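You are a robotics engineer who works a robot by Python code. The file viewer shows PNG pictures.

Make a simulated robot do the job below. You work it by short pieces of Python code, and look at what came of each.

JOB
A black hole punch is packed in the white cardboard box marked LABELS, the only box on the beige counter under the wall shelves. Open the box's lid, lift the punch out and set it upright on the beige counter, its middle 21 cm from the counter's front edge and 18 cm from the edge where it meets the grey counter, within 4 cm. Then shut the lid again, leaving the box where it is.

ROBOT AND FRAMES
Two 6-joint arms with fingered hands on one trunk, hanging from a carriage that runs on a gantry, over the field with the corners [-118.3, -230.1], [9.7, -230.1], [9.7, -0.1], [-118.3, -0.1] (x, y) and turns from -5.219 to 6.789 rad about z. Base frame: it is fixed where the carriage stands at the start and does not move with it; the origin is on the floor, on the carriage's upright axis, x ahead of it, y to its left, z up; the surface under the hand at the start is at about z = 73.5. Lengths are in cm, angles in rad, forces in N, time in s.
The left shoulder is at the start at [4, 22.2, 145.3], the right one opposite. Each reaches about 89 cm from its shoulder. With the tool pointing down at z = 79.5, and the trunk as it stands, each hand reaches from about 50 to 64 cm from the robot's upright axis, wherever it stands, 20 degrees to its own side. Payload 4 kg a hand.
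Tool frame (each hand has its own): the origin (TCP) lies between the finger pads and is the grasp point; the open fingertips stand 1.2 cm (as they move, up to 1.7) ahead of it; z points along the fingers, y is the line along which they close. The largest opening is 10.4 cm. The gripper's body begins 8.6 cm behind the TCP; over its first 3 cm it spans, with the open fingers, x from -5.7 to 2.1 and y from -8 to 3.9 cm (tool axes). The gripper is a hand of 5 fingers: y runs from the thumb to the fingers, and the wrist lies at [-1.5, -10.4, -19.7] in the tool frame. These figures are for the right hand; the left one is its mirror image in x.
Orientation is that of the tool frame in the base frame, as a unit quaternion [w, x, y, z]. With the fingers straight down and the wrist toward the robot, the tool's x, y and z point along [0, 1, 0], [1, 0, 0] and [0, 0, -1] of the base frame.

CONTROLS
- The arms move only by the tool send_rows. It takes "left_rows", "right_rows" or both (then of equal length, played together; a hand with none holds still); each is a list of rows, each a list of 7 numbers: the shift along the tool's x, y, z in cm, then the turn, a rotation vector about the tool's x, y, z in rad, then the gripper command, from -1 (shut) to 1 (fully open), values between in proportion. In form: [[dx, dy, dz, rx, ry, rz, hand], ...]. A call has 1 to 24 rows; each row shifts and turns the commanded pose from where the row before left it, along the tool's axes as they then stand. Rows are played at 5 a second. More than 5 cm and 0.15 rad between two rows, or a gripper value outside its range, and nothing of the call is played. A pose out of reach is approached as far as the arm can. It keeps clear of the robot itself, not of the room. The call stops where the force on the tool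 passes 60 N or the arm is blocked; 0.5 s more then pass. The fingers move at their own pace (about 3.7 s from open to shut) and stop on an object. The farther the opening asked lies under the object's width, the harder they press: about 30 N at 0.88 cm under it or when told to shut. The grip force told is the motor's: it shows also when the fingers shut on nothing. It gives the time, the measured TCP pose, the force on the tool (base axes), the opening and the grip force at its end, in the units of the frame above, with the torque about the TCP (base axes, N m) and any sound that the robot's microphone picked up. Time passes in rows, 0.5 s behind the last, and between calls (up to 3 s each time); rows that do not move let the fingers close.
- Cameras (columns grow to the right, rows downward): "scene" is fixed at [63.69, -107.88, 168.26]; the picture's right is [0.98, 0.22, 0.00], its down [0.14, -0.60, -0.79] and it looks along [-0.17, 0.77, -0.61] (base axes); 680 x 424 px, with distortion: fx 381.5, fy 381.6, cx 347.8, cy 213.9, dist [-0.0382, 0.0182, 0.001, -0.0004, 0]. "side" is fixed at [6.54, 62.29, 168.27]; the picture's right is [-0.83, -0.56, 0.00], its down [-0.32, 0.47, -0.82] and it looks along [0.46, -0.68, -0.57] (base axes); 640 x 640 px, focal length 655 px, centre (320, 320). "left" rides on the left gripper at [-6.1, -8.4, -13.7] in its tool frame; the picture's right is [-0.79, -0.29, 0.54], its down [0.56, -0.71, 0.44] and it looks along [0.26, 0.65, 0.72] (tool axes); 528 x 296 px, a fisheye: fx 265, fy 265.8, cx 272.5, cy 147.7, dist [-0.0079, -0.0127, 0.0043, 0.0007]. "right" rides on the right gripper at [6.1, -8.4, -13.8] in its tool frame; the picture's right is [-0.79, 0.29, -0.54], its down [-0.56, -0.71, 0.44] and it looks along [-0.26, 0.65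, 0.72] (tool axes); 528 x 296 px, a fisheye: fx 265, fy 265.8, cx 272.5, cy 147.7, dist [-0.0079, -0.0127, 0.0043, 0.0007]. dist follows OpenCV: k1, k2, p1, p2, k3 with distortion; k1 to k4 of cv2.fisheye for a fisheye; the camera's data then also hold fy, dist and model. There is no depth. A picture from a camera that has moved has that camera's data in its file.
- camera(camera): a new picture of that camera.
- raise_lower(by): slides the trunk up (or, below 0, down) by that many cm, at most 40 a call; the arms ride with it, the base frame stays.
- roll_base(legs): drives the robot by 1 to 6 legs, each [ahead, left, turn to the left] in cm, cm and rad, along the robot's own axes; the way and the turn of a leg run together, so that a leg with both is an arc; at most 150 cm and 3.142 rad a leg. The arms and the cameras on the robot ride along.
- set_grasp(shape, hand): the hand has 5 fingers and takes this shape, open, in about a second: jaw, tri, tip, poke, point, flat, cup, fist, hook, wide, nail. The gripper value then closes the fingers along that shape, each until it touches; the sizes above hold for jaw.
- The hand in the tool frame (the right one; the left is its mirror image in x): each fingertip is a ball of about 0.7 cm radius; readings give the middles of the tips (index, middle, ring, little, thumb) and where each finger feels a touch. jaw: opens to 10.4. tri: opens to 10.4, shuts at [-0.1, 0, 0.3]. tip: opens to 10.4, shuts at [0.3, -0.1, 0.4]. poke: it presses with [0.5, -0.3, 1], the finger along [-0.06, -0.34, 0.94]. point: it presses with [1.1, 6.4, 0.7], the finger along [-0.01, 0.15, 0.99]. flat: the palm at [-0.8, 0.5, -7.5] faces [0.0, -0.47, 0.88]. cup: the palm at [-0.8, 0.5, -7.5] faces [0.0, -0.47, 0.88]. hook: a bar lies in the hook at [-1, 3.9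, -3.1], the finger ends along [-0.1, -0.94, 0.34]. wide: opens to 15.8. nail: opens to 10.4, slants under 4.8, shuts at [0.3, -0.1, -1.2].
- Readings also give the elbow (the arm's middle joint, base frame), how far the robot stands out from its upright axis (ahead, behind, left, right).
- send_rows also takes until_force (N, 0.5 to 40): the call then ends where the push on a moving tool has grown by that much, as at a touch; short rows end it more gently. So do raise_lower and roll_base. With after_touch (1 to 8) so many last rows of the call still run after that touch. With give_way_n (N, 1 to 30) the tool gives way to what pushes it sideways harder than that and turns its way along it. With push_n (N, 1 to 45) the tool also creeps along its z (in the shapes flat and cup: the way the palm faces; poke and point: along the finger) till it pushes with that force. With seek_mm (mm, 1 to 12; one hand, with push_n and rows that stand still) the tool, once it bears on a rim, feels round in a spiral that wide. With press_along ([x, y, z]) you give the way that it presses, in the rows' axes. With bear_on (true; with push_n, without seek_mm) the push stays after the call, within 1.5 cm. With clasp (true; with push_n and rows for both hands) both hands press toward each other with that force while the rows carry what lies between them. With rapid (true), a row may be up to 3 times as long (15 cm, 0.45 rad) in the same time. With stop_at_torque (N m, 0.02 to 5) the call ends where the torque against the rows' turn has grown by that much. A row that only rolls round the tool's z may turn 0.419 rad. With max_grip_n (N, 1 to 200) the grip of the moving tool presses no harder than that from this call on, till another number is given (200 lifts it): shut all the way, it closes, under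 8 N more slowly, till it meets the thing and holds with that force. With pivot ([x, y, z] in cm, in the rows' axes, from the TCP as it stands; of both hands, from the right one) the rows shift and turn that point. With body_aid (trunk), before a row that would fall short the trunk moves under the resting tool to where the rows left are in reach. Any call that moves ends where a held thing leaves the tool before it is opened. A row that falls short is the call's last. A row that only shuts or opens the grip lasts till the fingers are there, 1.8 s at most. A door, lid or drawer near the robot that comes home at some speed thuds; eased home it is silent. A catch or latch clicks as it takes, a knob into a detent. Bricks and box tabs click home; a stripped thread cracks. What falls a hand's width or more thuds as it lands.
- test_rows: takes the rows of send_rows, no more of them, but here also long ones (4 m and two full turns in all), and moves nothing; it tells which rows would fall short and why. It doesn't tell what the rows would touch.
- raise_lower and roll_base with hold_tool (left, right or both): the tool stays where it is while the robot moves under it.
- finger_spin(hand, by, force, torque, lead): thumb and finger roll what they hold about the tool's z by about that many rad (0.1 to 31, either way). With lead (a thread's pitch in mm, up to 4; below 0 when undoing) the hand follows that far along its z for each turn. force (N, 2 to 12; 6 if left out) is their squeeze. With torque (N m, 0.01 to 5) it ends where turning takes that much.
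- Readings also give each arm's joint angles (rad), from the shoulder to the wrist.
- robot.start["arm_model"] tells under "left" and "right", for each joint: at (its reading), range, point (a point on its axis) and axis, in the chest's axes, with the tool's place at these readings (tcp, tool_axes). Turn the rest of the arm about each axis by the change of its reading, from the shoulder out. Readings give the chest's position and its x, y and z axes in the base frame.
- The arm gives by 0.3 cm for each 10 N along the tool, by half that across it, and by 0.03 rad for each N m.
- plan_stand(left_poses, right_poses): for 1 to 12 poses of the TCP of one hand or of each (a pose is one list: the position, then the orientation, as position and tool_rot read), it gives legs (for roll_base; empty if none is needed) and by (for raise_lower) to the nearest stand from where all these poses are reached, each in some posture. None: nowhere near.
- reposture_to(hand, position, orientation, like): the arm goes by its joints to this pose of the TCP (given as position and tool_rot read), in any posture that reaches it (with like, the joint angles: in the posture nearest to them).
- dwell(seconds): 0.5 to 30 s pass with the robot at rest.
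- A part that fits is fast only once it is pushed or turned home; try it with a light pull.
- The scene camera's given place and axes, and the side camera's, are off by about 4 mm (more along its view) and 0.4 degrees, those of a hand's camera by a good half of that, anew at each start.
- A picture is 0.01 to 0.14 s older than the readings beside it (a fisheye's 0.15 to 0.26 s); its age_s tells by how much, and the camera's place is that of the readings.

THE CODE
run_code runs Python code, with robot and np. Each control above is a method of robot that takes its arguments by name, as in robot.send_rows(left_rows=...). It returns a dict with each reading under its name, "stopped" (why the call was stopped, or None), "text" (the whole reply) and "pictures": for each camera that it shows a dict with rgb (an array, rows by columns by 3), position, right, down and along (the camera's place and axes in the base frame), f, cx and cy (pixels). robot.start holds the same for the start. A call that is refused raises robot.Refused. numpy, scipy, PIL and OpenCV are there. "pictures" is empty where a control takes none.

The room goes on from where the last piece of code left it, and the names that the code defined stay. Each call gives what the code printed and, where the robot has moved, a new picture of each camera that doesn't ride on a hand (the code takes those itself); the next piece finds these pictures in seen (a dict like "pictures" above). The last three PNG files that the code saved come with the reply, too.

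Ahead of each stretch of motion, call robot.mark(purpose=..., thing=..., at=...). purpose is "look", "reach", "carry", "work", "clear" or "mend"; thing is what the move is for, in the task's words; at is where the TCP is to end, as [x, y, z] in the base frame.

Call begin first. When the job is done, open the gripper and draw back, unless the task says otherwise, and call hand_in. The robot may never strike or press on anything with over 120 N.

Request:
begin()

```text
The code runs in /workdir/runs/start0.
time: 0.0
left_position: [59.71, 22.95, 98.12]
left_tool_rot: [0.0, 0.707, 0.707, 0.0]
left_force: [1.6, 0.0, -0.4]
left_torque: [0.0, 0.02, 0.03]
left_finger_gap: 10.37
left_grip_force: 0.0
left_shape: jaw
left_fingertips: [[-1.1, 5.84, 0.4], [1.04, 5.88, 0.41], [3.1, 5.92, 0.01], [5.51, 5.47, -1.83], [0.04, -5.92, 0.21]]
left_joint angles: [0.342, -0.099, 0.0, 1.445, -0.105, -1.141, 0.014]
left_elbow: [18.24, 18.85, 114.28]
right_position: [53.93, -26.59, 130.16]
right_tool_rot: [0.0, 0.707, 0.707, 0.0]
right_force: [0.6, 0.0, -1.0]
right_torque: [-0.02, 0.01, -0.02]
right_finger_gap: 10.35
right_grip_force: 0.0
right_shape: jaw
right_fingertips: [[1.09, 5.75, 0.4], [-1.0, 5.91, 0.44], [-3.12, 5.83, 0.0], [-5.49, 5.53, -1.85], [-0.04, -5.87, 0.21]]
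right_joint angles: [0.75, 0.469, 0.0, 1.927, -2.627, 1.99, -2.969]
right_elbow: [27.21, -37.91, 124.96]
trunk travel left (down, up): [-62.6, 17.4]
robot x, y, heading: [-0.23, -0.04, 0.004]
stands out: [67.2, 9.4, 29.2, 44.7]
chest position: [-0.06, -0.11, 145.32]
chest axes: [[1.0, 0.0, 0.0], [0.0, 1.0, 0.0], [0.0, 0.0, 1.0]]
at 0 s; pictures: scene, side
```

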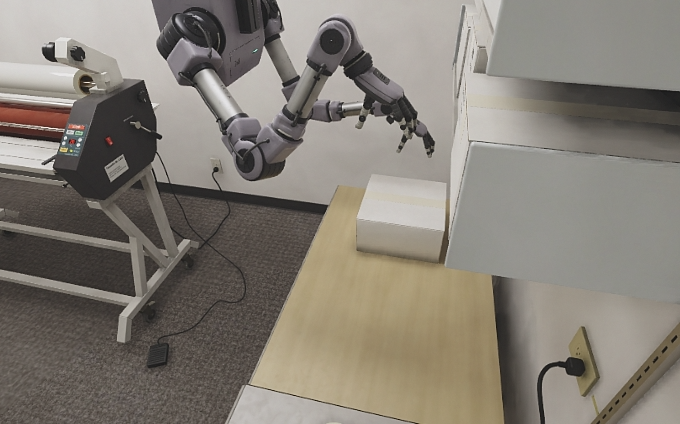

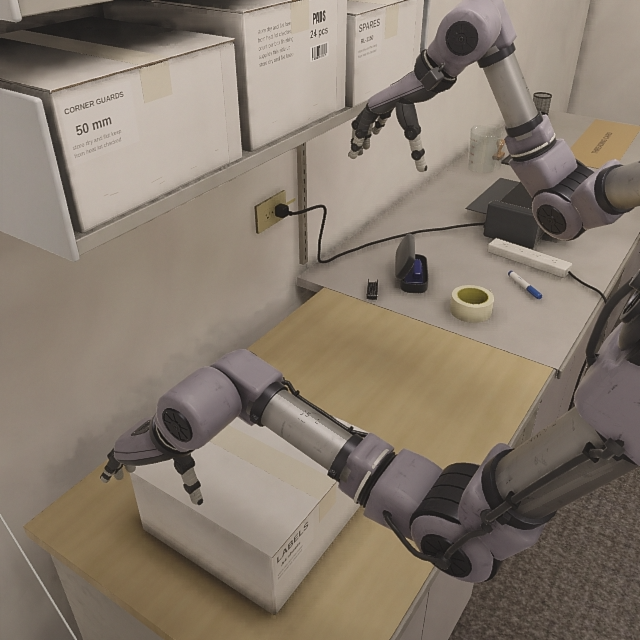

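```python
from PIL import Image
import cv2, json
print(robot.start.keys())
print(robot.start['arm_model'])
P=robot.start['pictures']
for k in P: print(k,{a:b for a,b in P[k].items() if a!='rgb'})
L=robot.camera(camera='left'); R=robot.camera(camera='right')
print(L['text'])
print({a:b for a,b in L['pictures']['left'].items() if a!='rgb'})
def save(p,name,box=None,s=2):
    im=Image.fromarray(np.asarray(p['rgb']).astype(np.uint8))
    if box: im=im.crop(box)
    im=im.resize((int(im.width*s),int(im.height*s)),Image.LANCZOS); im.save(name)
save(L['pictures']['left'],'l.png',s=2.5);save(R['pictures']['right'],'r.png',s=2.5)
save(P['side'],'s.png',(0,320,480,640),3)
```

```text
dict_keys(['stopped', 'text', 'time', 'left_position', 'left_tool_rot', 'left_force', 'left_torque', 'left_finger_gap', 'left_grip_force', 'left_shape', 'left_fingertips', 'left_joint angles', 'left_elbow', 'right_position', 'right_tool_rot', 'right_force', 'right_torque', 'right_finger_gap', 'right_grip_force', 'right_shape', 'right_fingertips', 'right_joint angles', 'right_elbow', 'trunk travel left (down, up)', 'robot x, y, heading', 'stands out', 'chest position', 'chest axes', 'pictures', 'arm_model'])
{'left': {'at': [0.34139, -0.09931, 0.0, 1.44548, -0.1042, -1.14145, 0.01396], 'range': [[-1.15192, 2.96706], [-0.40143, 2.56563], [0.0, 0.0], [0.03491, 2.51327], [-2.86234, 2.86234], [-2.00713, 2.00713], [-3.00197, 3.00197]], 'point': [[4.0, 15.24, 0.0], [4.0, 22.3, 0.0], [7.44, 21.28, -9.68], [18.32, 18.89, -31.25], [28.61, 18.47, -32.07], [49.19, 24.47, -27.5], [52.5, 24.47, -31.9]], 'axis': [[0.0, -1.0, 0.0], [0.9423, 0.0, 0.3348], [0.0, 0.0, 0.0], [-0.0332, -0.9951, 0.0934], [-0.9765, 0.0124, -0.2149], [-0.0109, -0.9999, -0.0083], [-0.602, -0.0001, 0.7985]], 'slides': [False, False, False, False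, False, False, False], 'tcp': [59.64, 22.97, -47.23], 'tool_axes': [[-0.0003, 1.0, -0.0001], [1.0, 0.0003, 0.0002], [0.0002, -0.0001, -1.0]]}, 'right': {'at': [0.74997, 0.46932, 0.0, 1.92684, -2.62707, 1.9895, -2.96793], 'range': [[-1.15192, 2.96706], [-0.40143, 2.56563], [0.0, 0.0], [0.03491, 2.51327], [-2.86234, 2.86234], [-2.00713, 2.00713], [-3.00197, 3.00197]], 'point': [[4.0, -15.23, 0.0], [4.0, -22.3, 0.0], [10.27, -26.97, -6.74], [27.13, -37.87, -20.39], [34.31, -37.59, -12.96], [43.41, -28.11, 4.58], [46.72, -28.12, 0.19]], 'axis': [[0.0, -1.0, 0.0], [-0.7318, 0.0, -0.6816], [0.0, 0.0, 0.0], [-0.3083, -0.8918, 0.331], [0.474, 0.1577, 0.8663], [-0.1375, 0.985, -0.104], [0.6019, -0.0003, -0.7985]], 'slides': [False, False, False, False, False, False, False], 'tcp': [53.85, -26.62, -15.14], 'tool_axes': [[0.0004, 1.0, -0.0001], [1.0, -0.0004, 0.0001], [0.0001, -0.0001, -1.0]]}}
scene {'position': array([  63.69, -107.88,  168.26]), 'right': array([0.9753, 0.221 , 0.    ]), 'down': array([ 0.1359, -0.5997, -0.7886]), 'along': array([-0.1743,  0.7691, -0.6149]), 'f': 381.5, 'cx': 347.8, 'cy': 213.9, 'fy': 381.6, 'dist': array([-0.0382,  0.0182,  0.001 , -0.0004,  0.    ]), 'model': 'radial', 'age_s': 0.052}
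right {'position': array([ 45.49, -20.75, 143.89]), 'right': array([ 0.2883, -0.7884,  0.5432]), 'down': array([-0.707 , -0.558 , -0.4346]), 'along': array([ 0.6458, -0.2589, -0.7183]), 'f': 265.0, 'cx': 272.5, 'cy': 147.7, 'fy': 265.8, 'dist': array([-0.0079, -0.0127,  0.0043,  0.0007]), 'model': 'fisheye', 'age_s': 0.2}
left {'position': array([ 51.2 ,  16.68, 111.94]), 'right': array([-0.2873, -0.7888, -0.5433]), 'down': array([-0.7064,  0.5576, -0.4359]), 'along': array([ 0.6469,  0.2586, -0.7174]), 'f': 265.0, 'cx': 272.5, 'cy': 147.7, 'fy': 265.8, 'dist': array([-0.0079, -0.0127,  0.0043,  0.0007]), 'model': 'fisheye', 'age_s': 0.237}
side {'position': array([  6.54,  62.29, 168.27]), 'right': array([-0.8265, -0.5629,  0.    ]), 'down': array([-0.3215,  0.4721, -0.8208]), 'along': array([ 0.4621, -0.6784, -0.5712]), 'f': 654.6, 'cx': 320.0, 'cy': 320.0, 'age_s': 0.038}
taken
{'position': array([ 51.2 ,  16.68, 111.94]), 'right': array([-0.2873, -0.7888, -0.5433]), 'down': array([-0.7064,  0.5576, -0.4359]), 'along': array([ 0.6469,  0.2586, -0.7174]), 'f': 265.0, 'cx': 272.5, 'cy': 147.7, 'fy': 265.8, 'dist': array([-0.0079, -0.0127,  0.0043,  0.0007]), 'model': 'fisheye', 'age_s': 0.237}
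at 0 s; pictures: l.png, r.png, s.png
```

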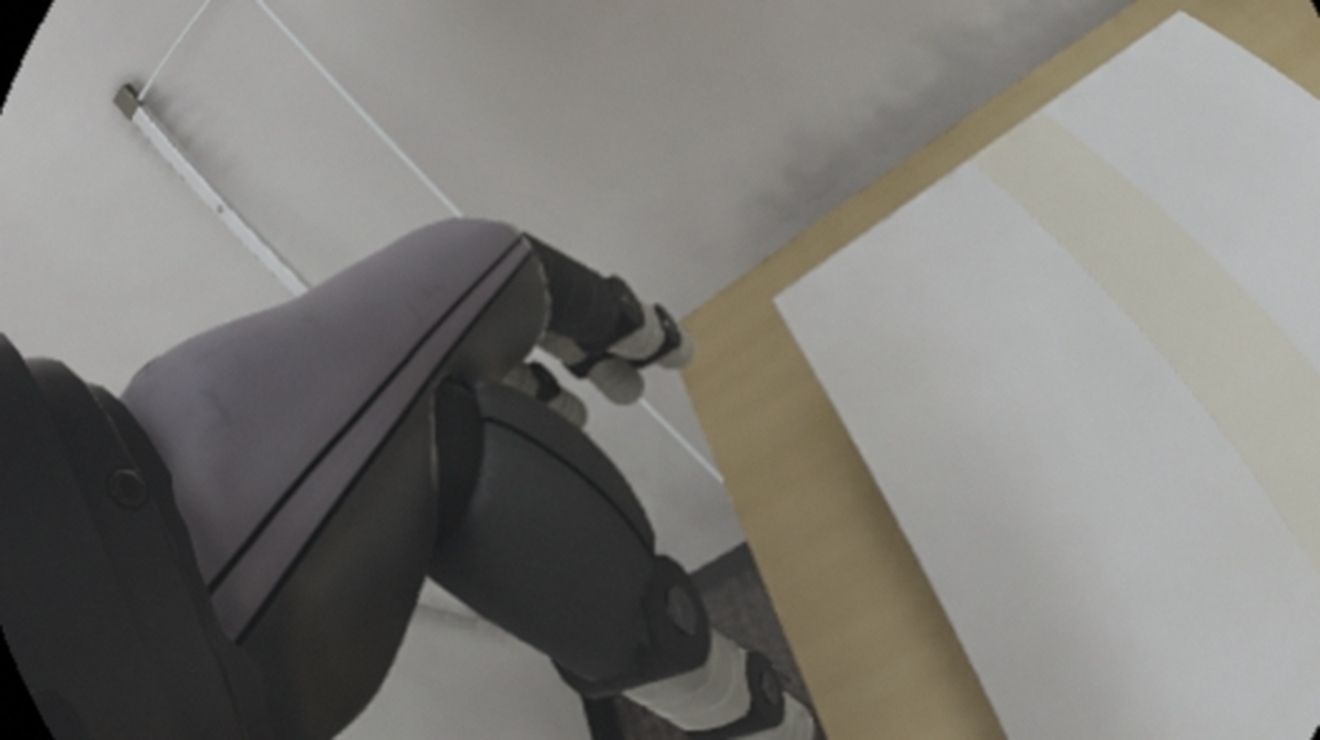

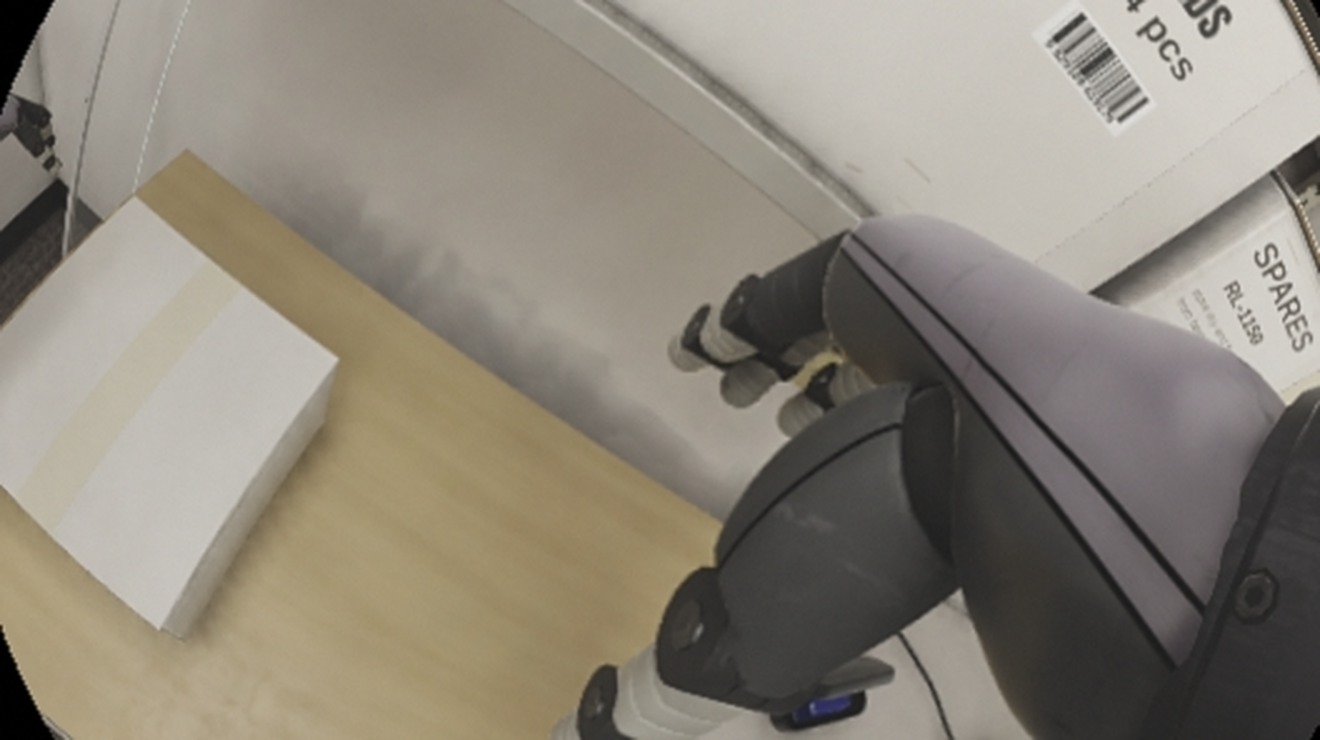

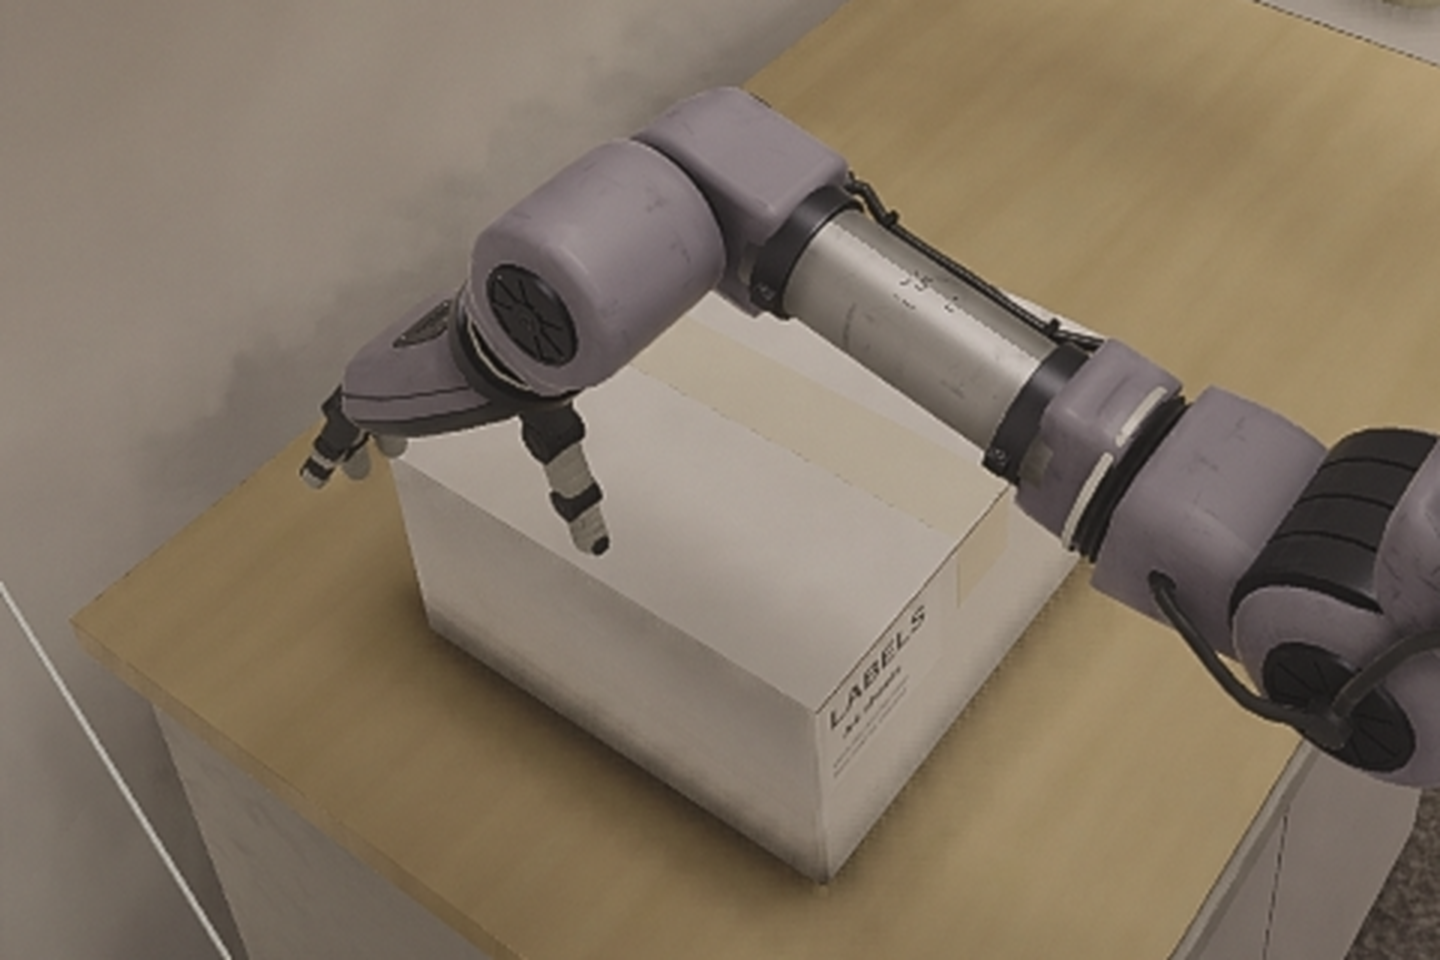

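```python
def avg(cam,n=6):
    ps=[robot.camera(camera=cam)['pictures'][cam] for _ in range(n)]
    p=dict(ps[-1]); p['rgb']=np.mean([np.asarray(q['rgb'],float) for q in ps],0); return p
S0={c:avg(c) for c in ['scene','side','left','right']}
save(S0['scene'],'a.png',(320,150,480,280),8)
save(S0['side'],'b.png',(240,470,380,630),8)
save(S0['right'],'c.png',(0,60,160,270),6)
print(robot.dwell.__doc__)
```

```text
None
at 0 s; pictures: a.png, b.png, c.png
```

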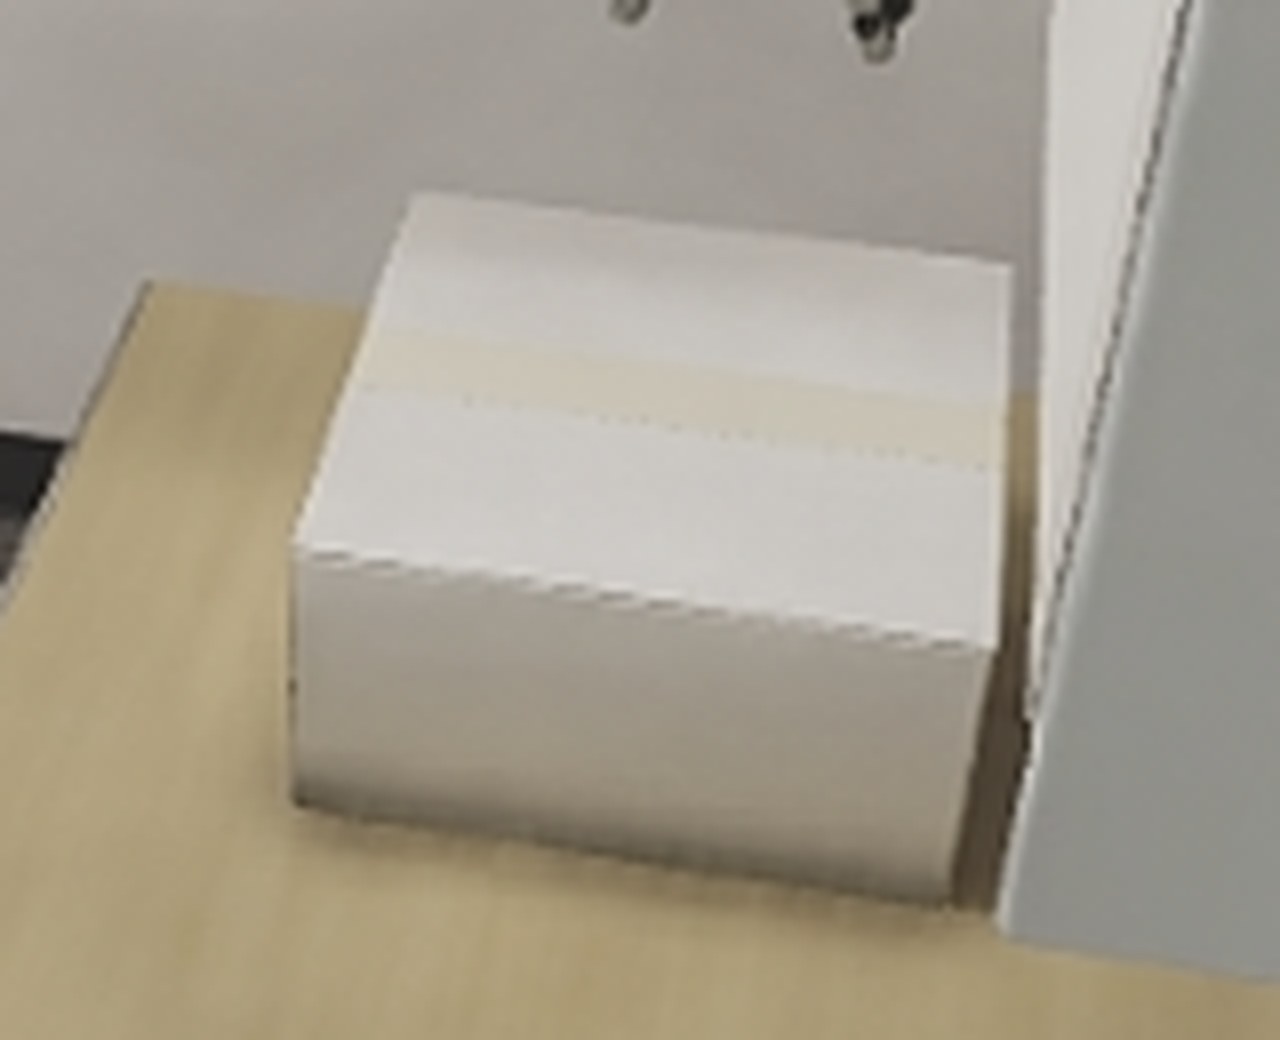

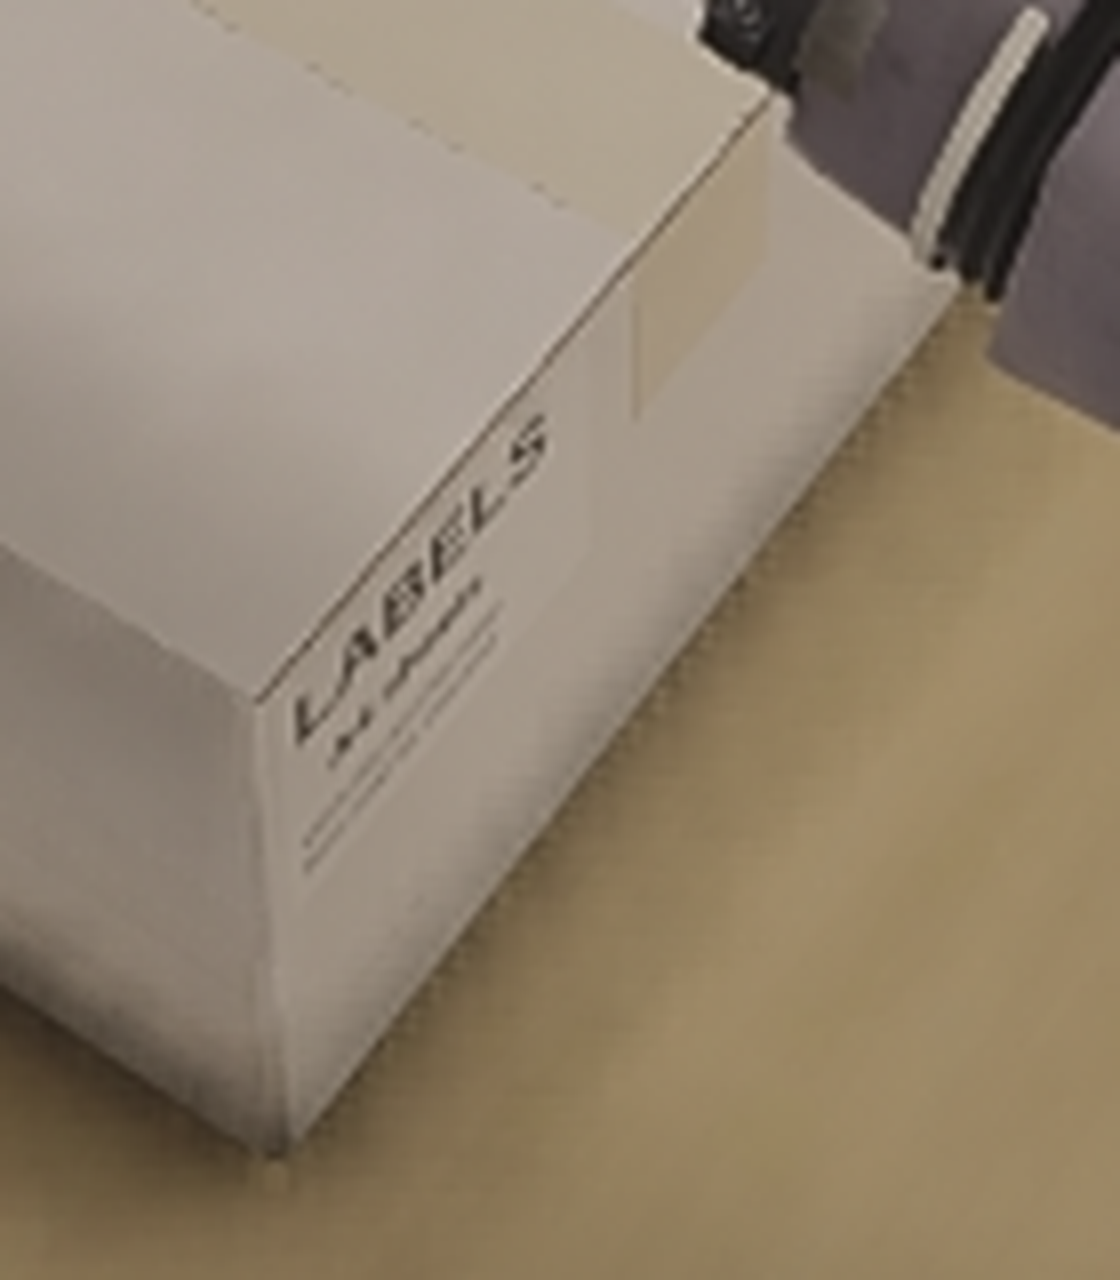

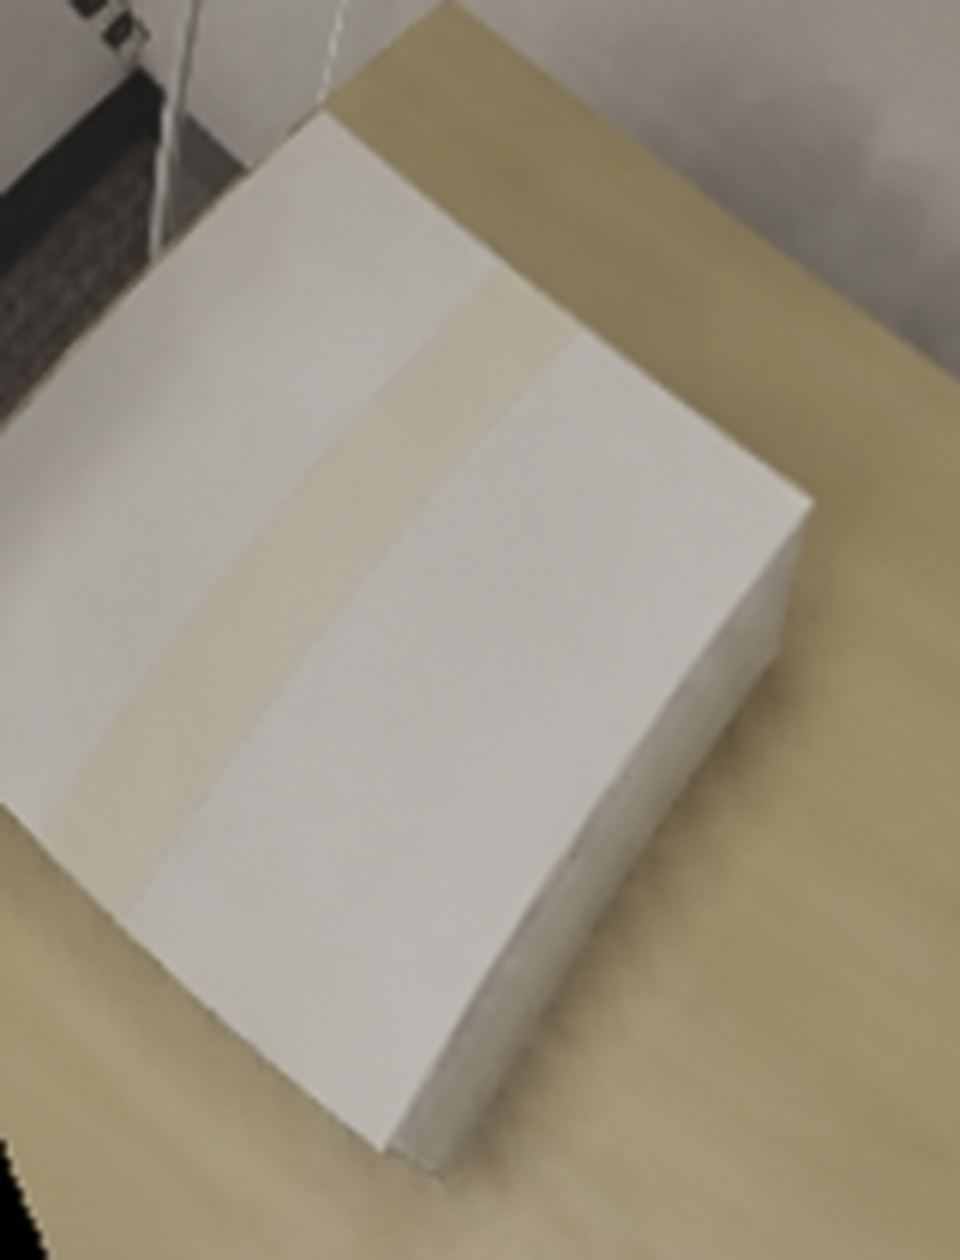

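```python
def KD(p):
    return np.array([[p['f'],0,p['cx']],[0,p.get('fy',p['f']),p['cy']],[0,0,1.]])
def ray(p,u,v):
    K=KD(p); pt=np.array([[[u,v]]],float)
    m=p.get('model')
    if m=='fisheye': x,y=cv2.fisheye.undistortPoints(pt,K,np.array(p['dist'],float)).ravel()
    elif m: x,y=cv2.undistortPoints(pt,K,np.array(p['dist'],float)).ravel()
    else: x,y=(u-p['cx'])/p['f'],(v-p['cy'])/p['f']
    d=np.array(p['along'])+x*np.array(p['right'])+y*np.array(p['down'])
    return np.array(p['position'],float),d/np.linalg.norm(d)
def proj(p,X):
    X=np.atleast_2d(np.array(X,float))-np.array(p['position'])
    c=np.stack([X@p['right'],X@p['down'],X@p['along']],1)
    m=p.get('model');K=KD(p)
    if m=='fisheye': return cv2.fisheye.projectPoints(c[:,None,:],np.zeros(3),np.zeros(3),K,np.array(p['dist'],float))[0][:,0]
    return cv2.projectPoints(c,np.zeros(3),np.zeros(3),K,np.array(p['dist'],float) if m else None)[0][:,0]
def onz(p,u,v,z):
    o,d=ray(p,u,v); return o+d*(z-o[2])/d[2]
def tri(*obs):
    A=np.zeros((3,3));b=np.zeros(3);rs=[ray(*o) for o in obs]
    for o,d in rs:
        M=np.eye(3)-np.outer(d,d);A+=M;b+=M@o
    X=np.linalg.solve(A,b)
    return X.round(2),[round(float(np.linalg.norm(np.cross(X-o,d))),2) for o,d in rs]
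np.set_printoptions(precision=3,suppress=True)
sc,sd,lf,rt=[S0[c] for c in ['scene','side','left','right']]
def cs(x,y): return (sc,320+x/8-.5,150+y/8-.5)
def cd(x,y): return (sd,240+x/8-.5,470+y/8-.5)
def cd3(x,y): return (sd,x/3-.5,320+y/3-.5)
def cr(x,y): return (rt,x/6-.5,60+y/6-.5)
def cl(x,y): return (lf,x/2.5-.5,y/2.5-.5)
print('front left top',tri(cs(414,193),cd(255,698)))
print('back left top',tri(cs(1014,266),cr(324,109),cl(773,298),cd3(392,456)))
print('back right top',tri(cs(997,648),cr(814,499),cl(1181,11)))
print('front right top',tri(cs(293,543),cr(384,1152)))
print('front right bot',tri(cs(294,803),cr(445,1177)))
print('back right bot',tri(cs(950,905),cr(778,655)))
print('front left bot',onz(*cd(280,1158),73.5), 'bl bot',onz(*cd3(432,628),73.5))
print('counter back left',tri(cd3(70,622),cr(450,0),cl(675,322)))
print('counter front left',onz(*cs(148,283),73.5))
print('counter front right',tri((sc,247,384),(sd,556,370)), onz(sc,247,384,73.5),onz(sd,556,370,73.5))
print('counter back right',onz(sd,323,288,73.5))
save(sc,'a.png',None,2);save(sd,'b.png',None,2)
```

```text
front left top (array([44.21, 19.37, 88.25]), [0.13, 0.13])
back left top (array([73.03, 19.5 , 87.98]), [0.46, 0.37, 0.16, 0.26])
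back right top (array([73.07, -9.43, 88.01]), [0.36, 0.41, 0.05])
front right top (array([43.8 , -9.74, 88.74]), [0.49, 0.49])
front right bot (array([43.99, -9.52, 73.67]), [0.51, 0.51])
back right bot (array([72.92, -9.52, 73.25]), [0.77, 0.77])
front left bot [44.344 19.241 73.5  ] bl bot [72.793 19.514 73.5  ]
counter back left (array([90.98, 30.37, 72.81]), [0.48, 0.65, 0.84])
counter front left [27.879 30.285 73.5  ]
counter front right (array([ 27.3 , -64.58,  73.21]), [0.19, 0.19]) [ 27.222 -64.758  73.5  ] [ 27.406 -64.083  73.5  ]
counter back right [ 91.13  -63.349  73.5  ]
at 0 s; pictures: a.png, b.png
```

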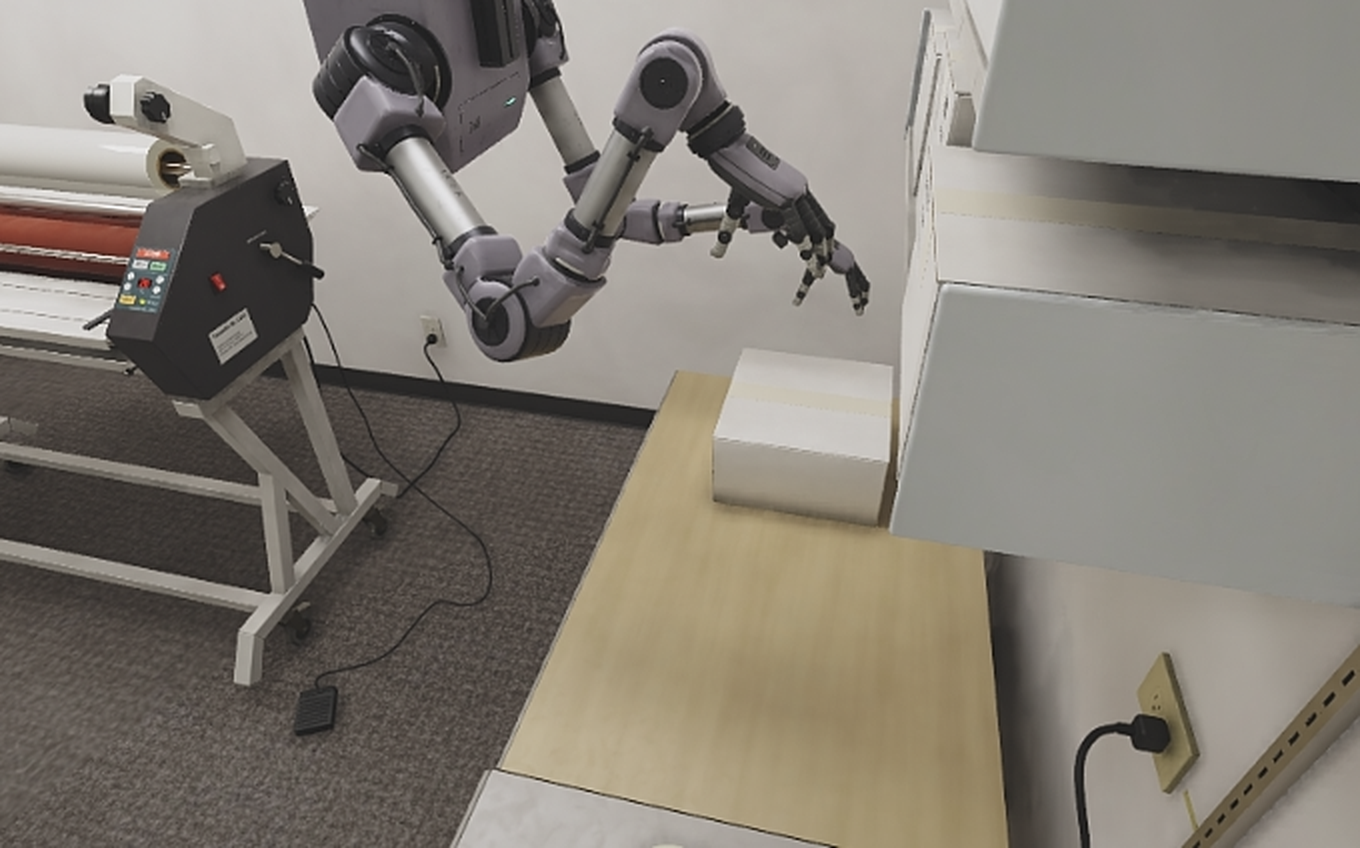

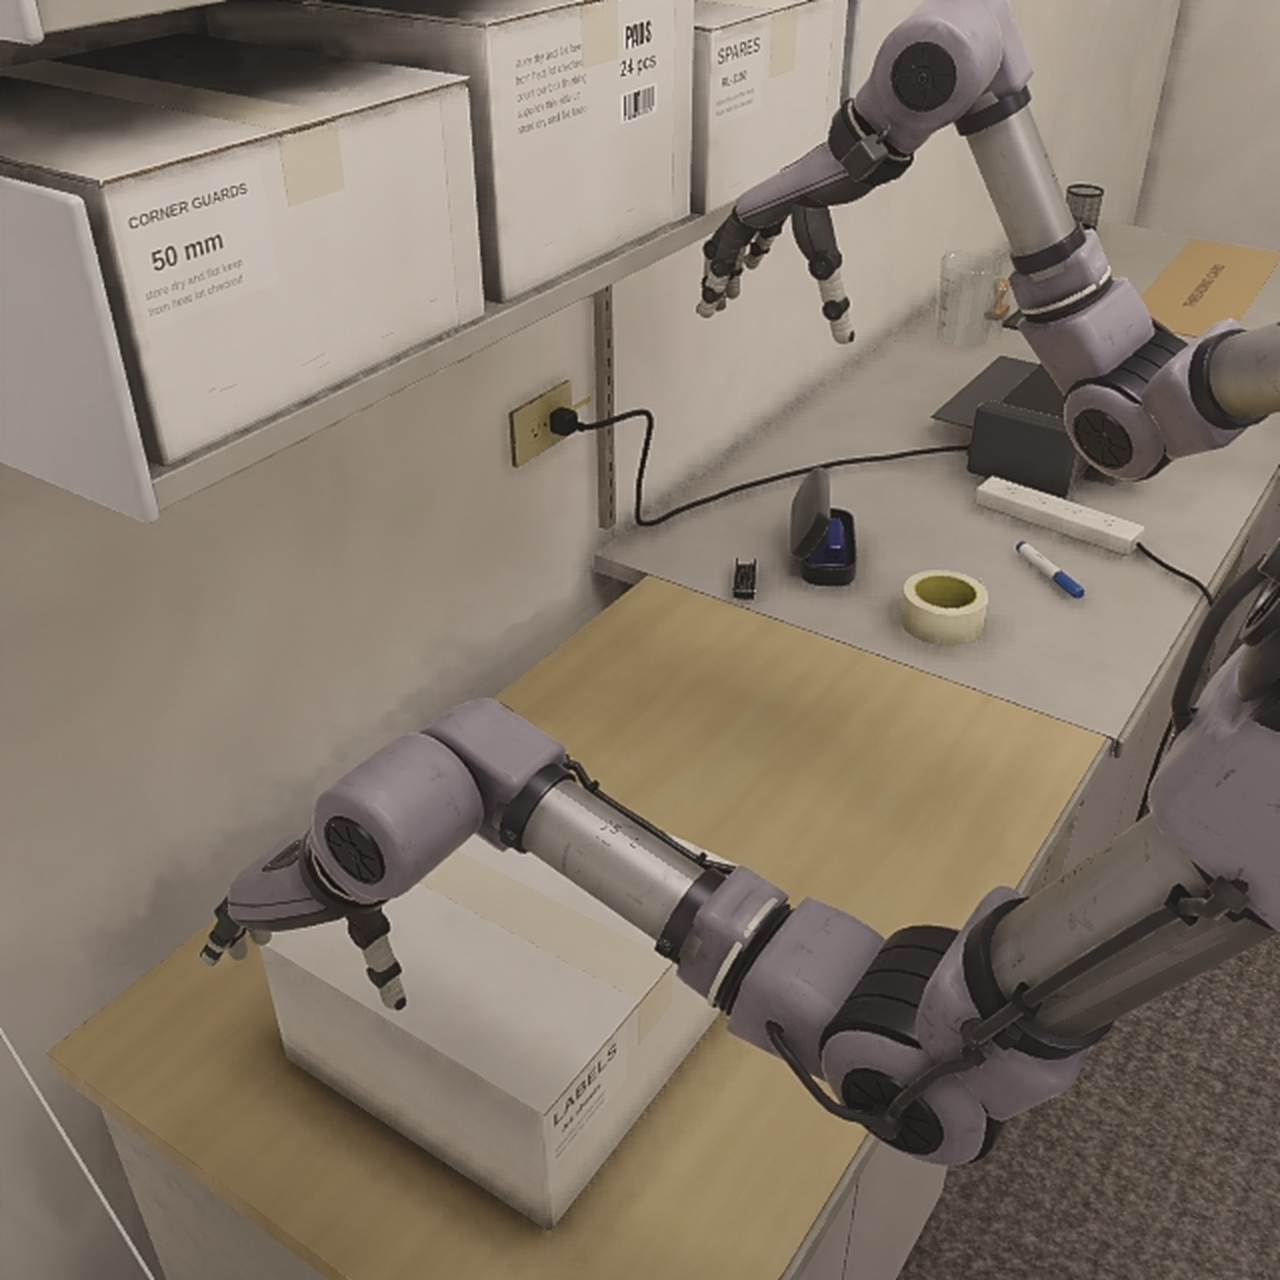

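```python
S0={c:avg(c,12) for c in ['scene','side','left','right']}
sc,sd,lf,rt=[S0[c] for c in ['scene','side','left','right']]
def savec(p,name,box,s):
    a=np.asarray(p['rgb'],float)[box[1]:box[3],box[0]:box[2]]
    lo,hi=np.percentile(a,1),np.percentile(a,99.5)
    a=np.clip((a-lo)/(hi-lo),0,1)*255
    Image.fromarray(a.astype(np.uint8)).resize((int(a.shape[1]*s),int(a.shape[0]*s)),Image.BICUBIC).save(name)
savec(sd,'a.png',(115,450,295,630),7)
savec(sd,'b.png',(255,535,305,585),20)
savec(rt,'c.png',(40,220,100,270),18)
print(onz(sd,75,260,120),onz(sd,75,260,125),onz(sc,445,266,120),onz(sc,445,266,125))
for z in (118,120,122,124,126,128): print(z,onz(sd,78,253,z),onz(sd,360,113,z),onz(rt,500/2.5,0,z),onz(rt,825/2.5,240/2.5,z))
```

```text
[ 84.488  12.558 120.   ] [ 76.414  17.709 125.   ] [ 69.937 -58.239 120.   ] [ 69.29  -63.382 125.   ]
118 [ 89.144   8.777 118.   ] [ 89.332 -76.77  118.   ] [ 88.285  -5.91  118.   ] [ 88.753 -37.169 118.   ]
120 [ 85.858  10.906 120.   ] [ 86.038 -71.237 120.   ] [ 84.979  -7.056 120.   ] [ 85.411 -35.901 120.   ]
122 [ 82.572  13.035 122.   ] [ 82.744 -65.705 122.   ] [ 81.673  -8.203 122.   ] [ 82.069 -34.633 122.   ]
124 [ 79.285  15.164 124.   ] [ 79.451 -60.172 124.   ] [ 78.367  -9.349 124.   ] [ 78.727 -33.364 124.   ]
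126 [ 75.999  17.293 126.   ] [ 76.157 -54.64  126.   ] [ 75.061 -10.495 126.   ] [ 75.385 -32.096 126.   ]
128 [ 72.712  19.422 128.   ] [ 72.863 -49.107 128.   ] [ 71.755 -11.642 128.   ] [ 72.043 -30.827 128.   ]
at 0 s; pictures: a.png, b.png, c.png
```

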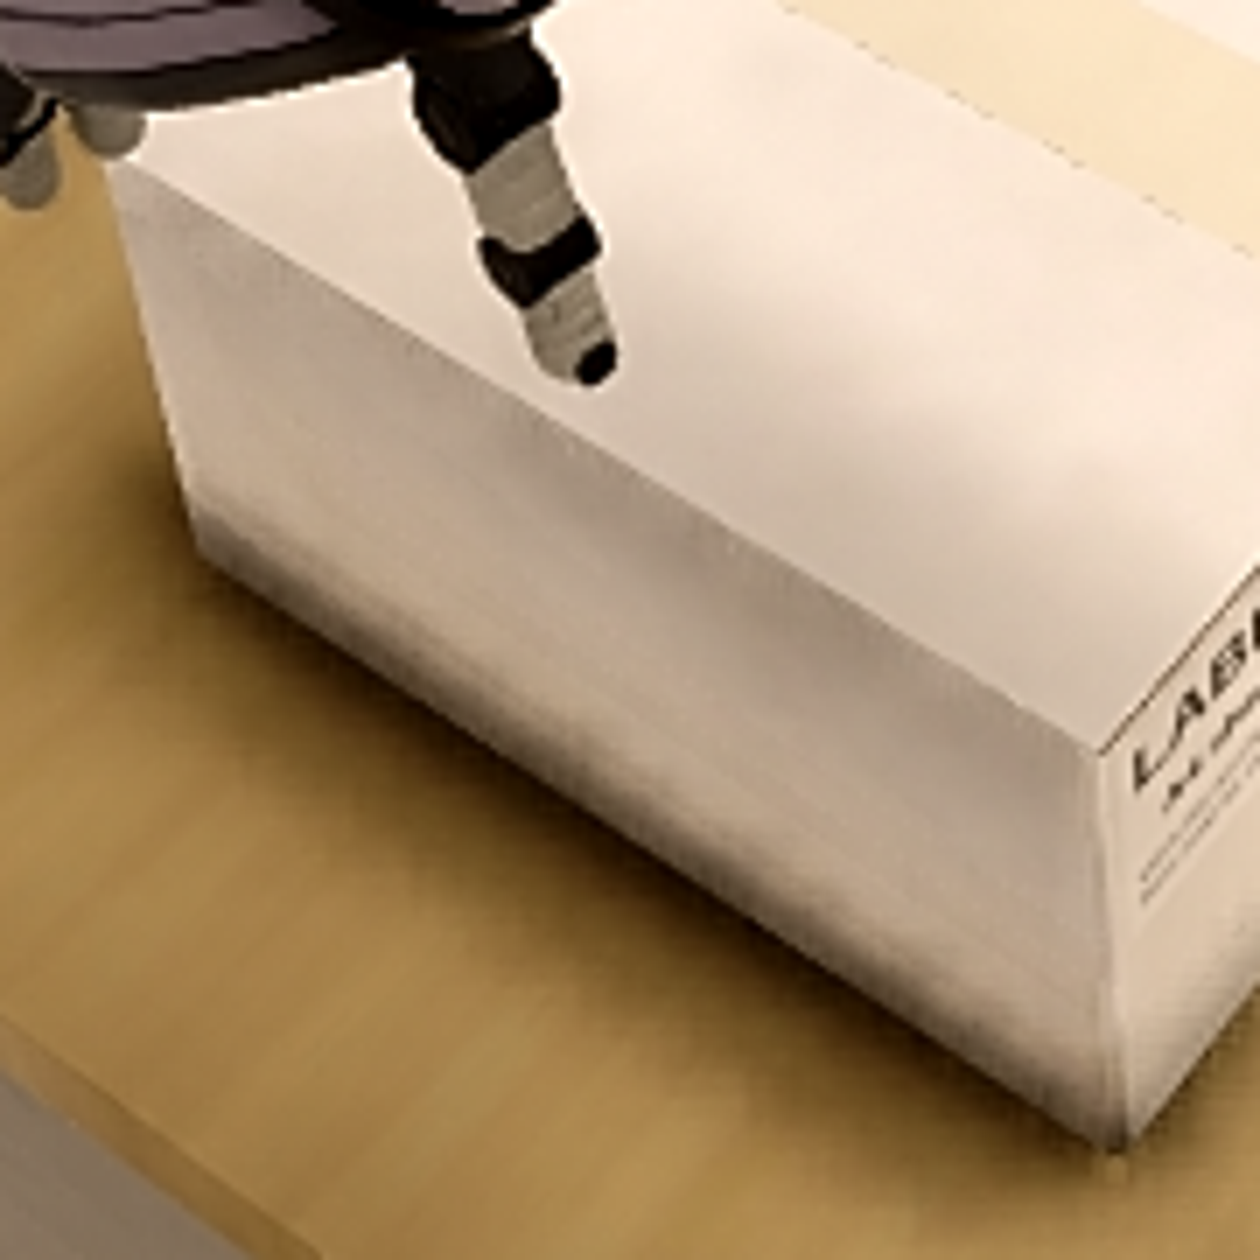

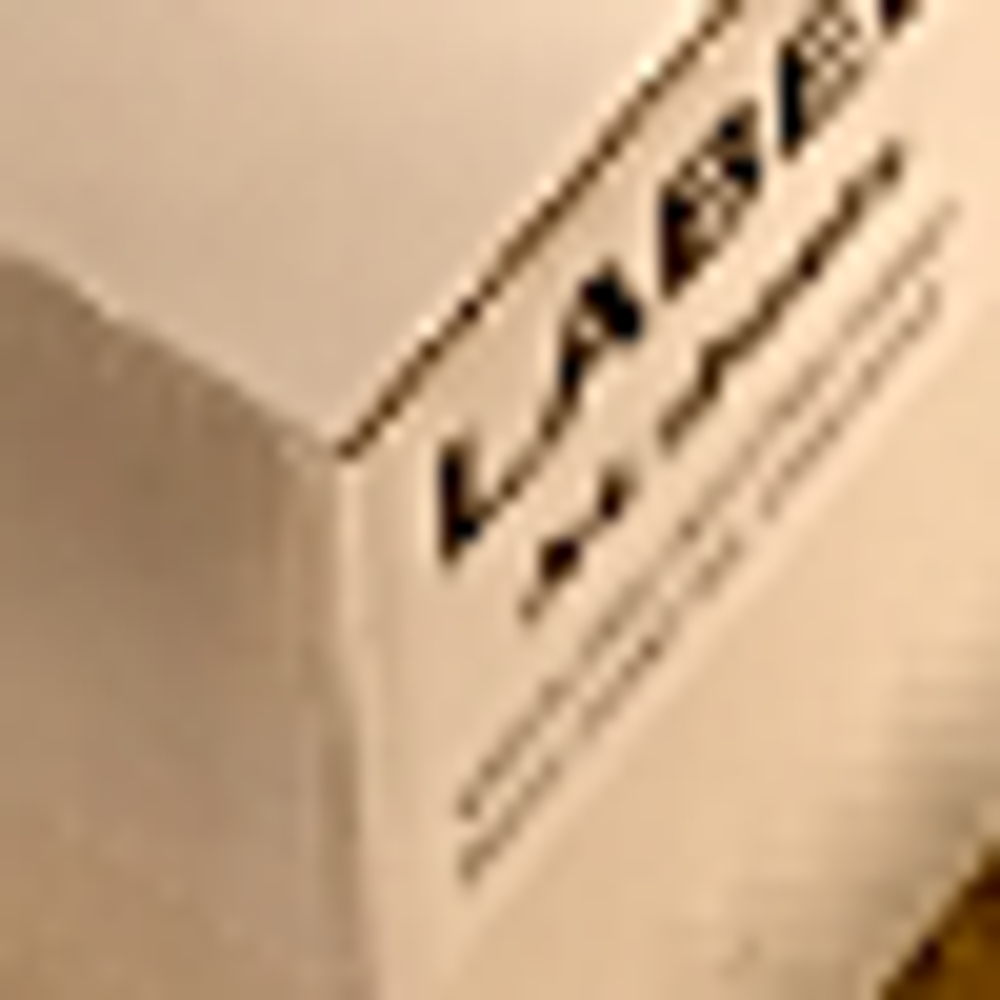

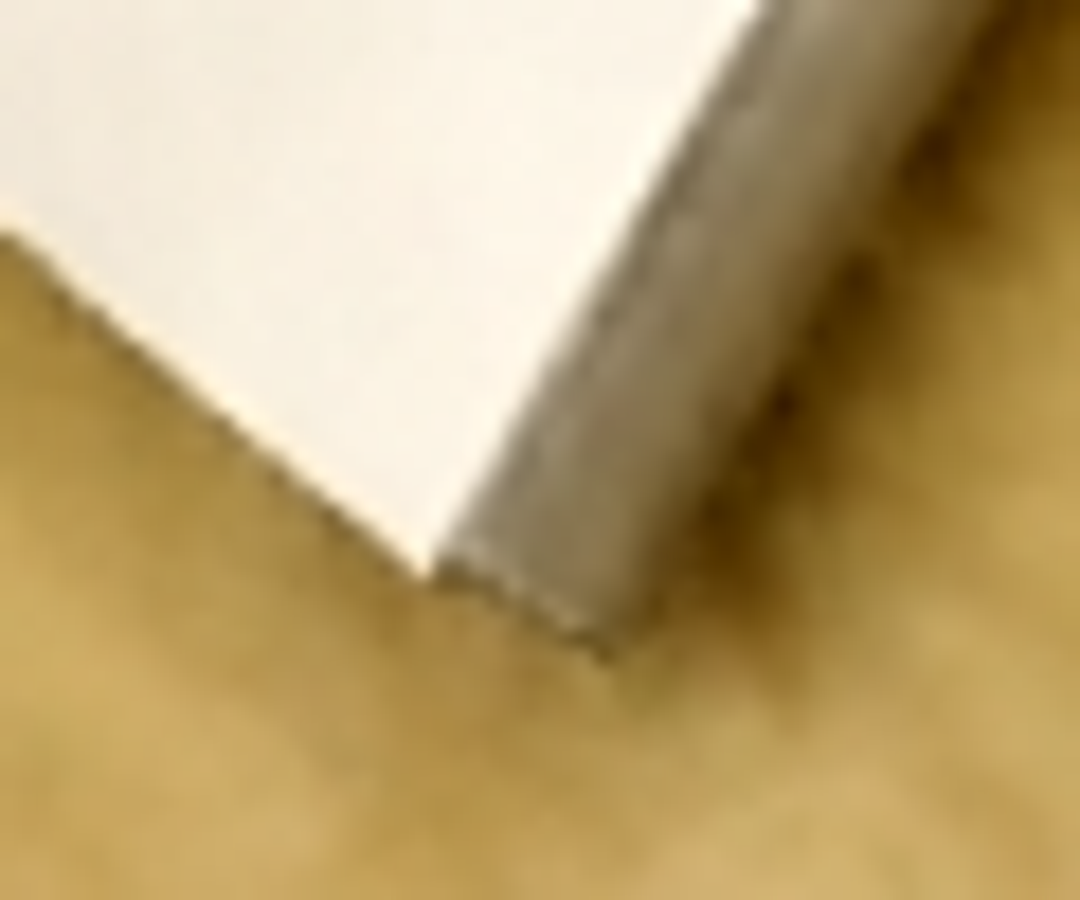

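```python
savec(sd,'a.png',(0,0,360,130),4)
savec(sc,'b.png',(350,205,452,270),14)
savec(rt,'c.png',(55,130,145,265),10)
```

```text
at 0 s; pictures: a.png, b.png, c.png
```

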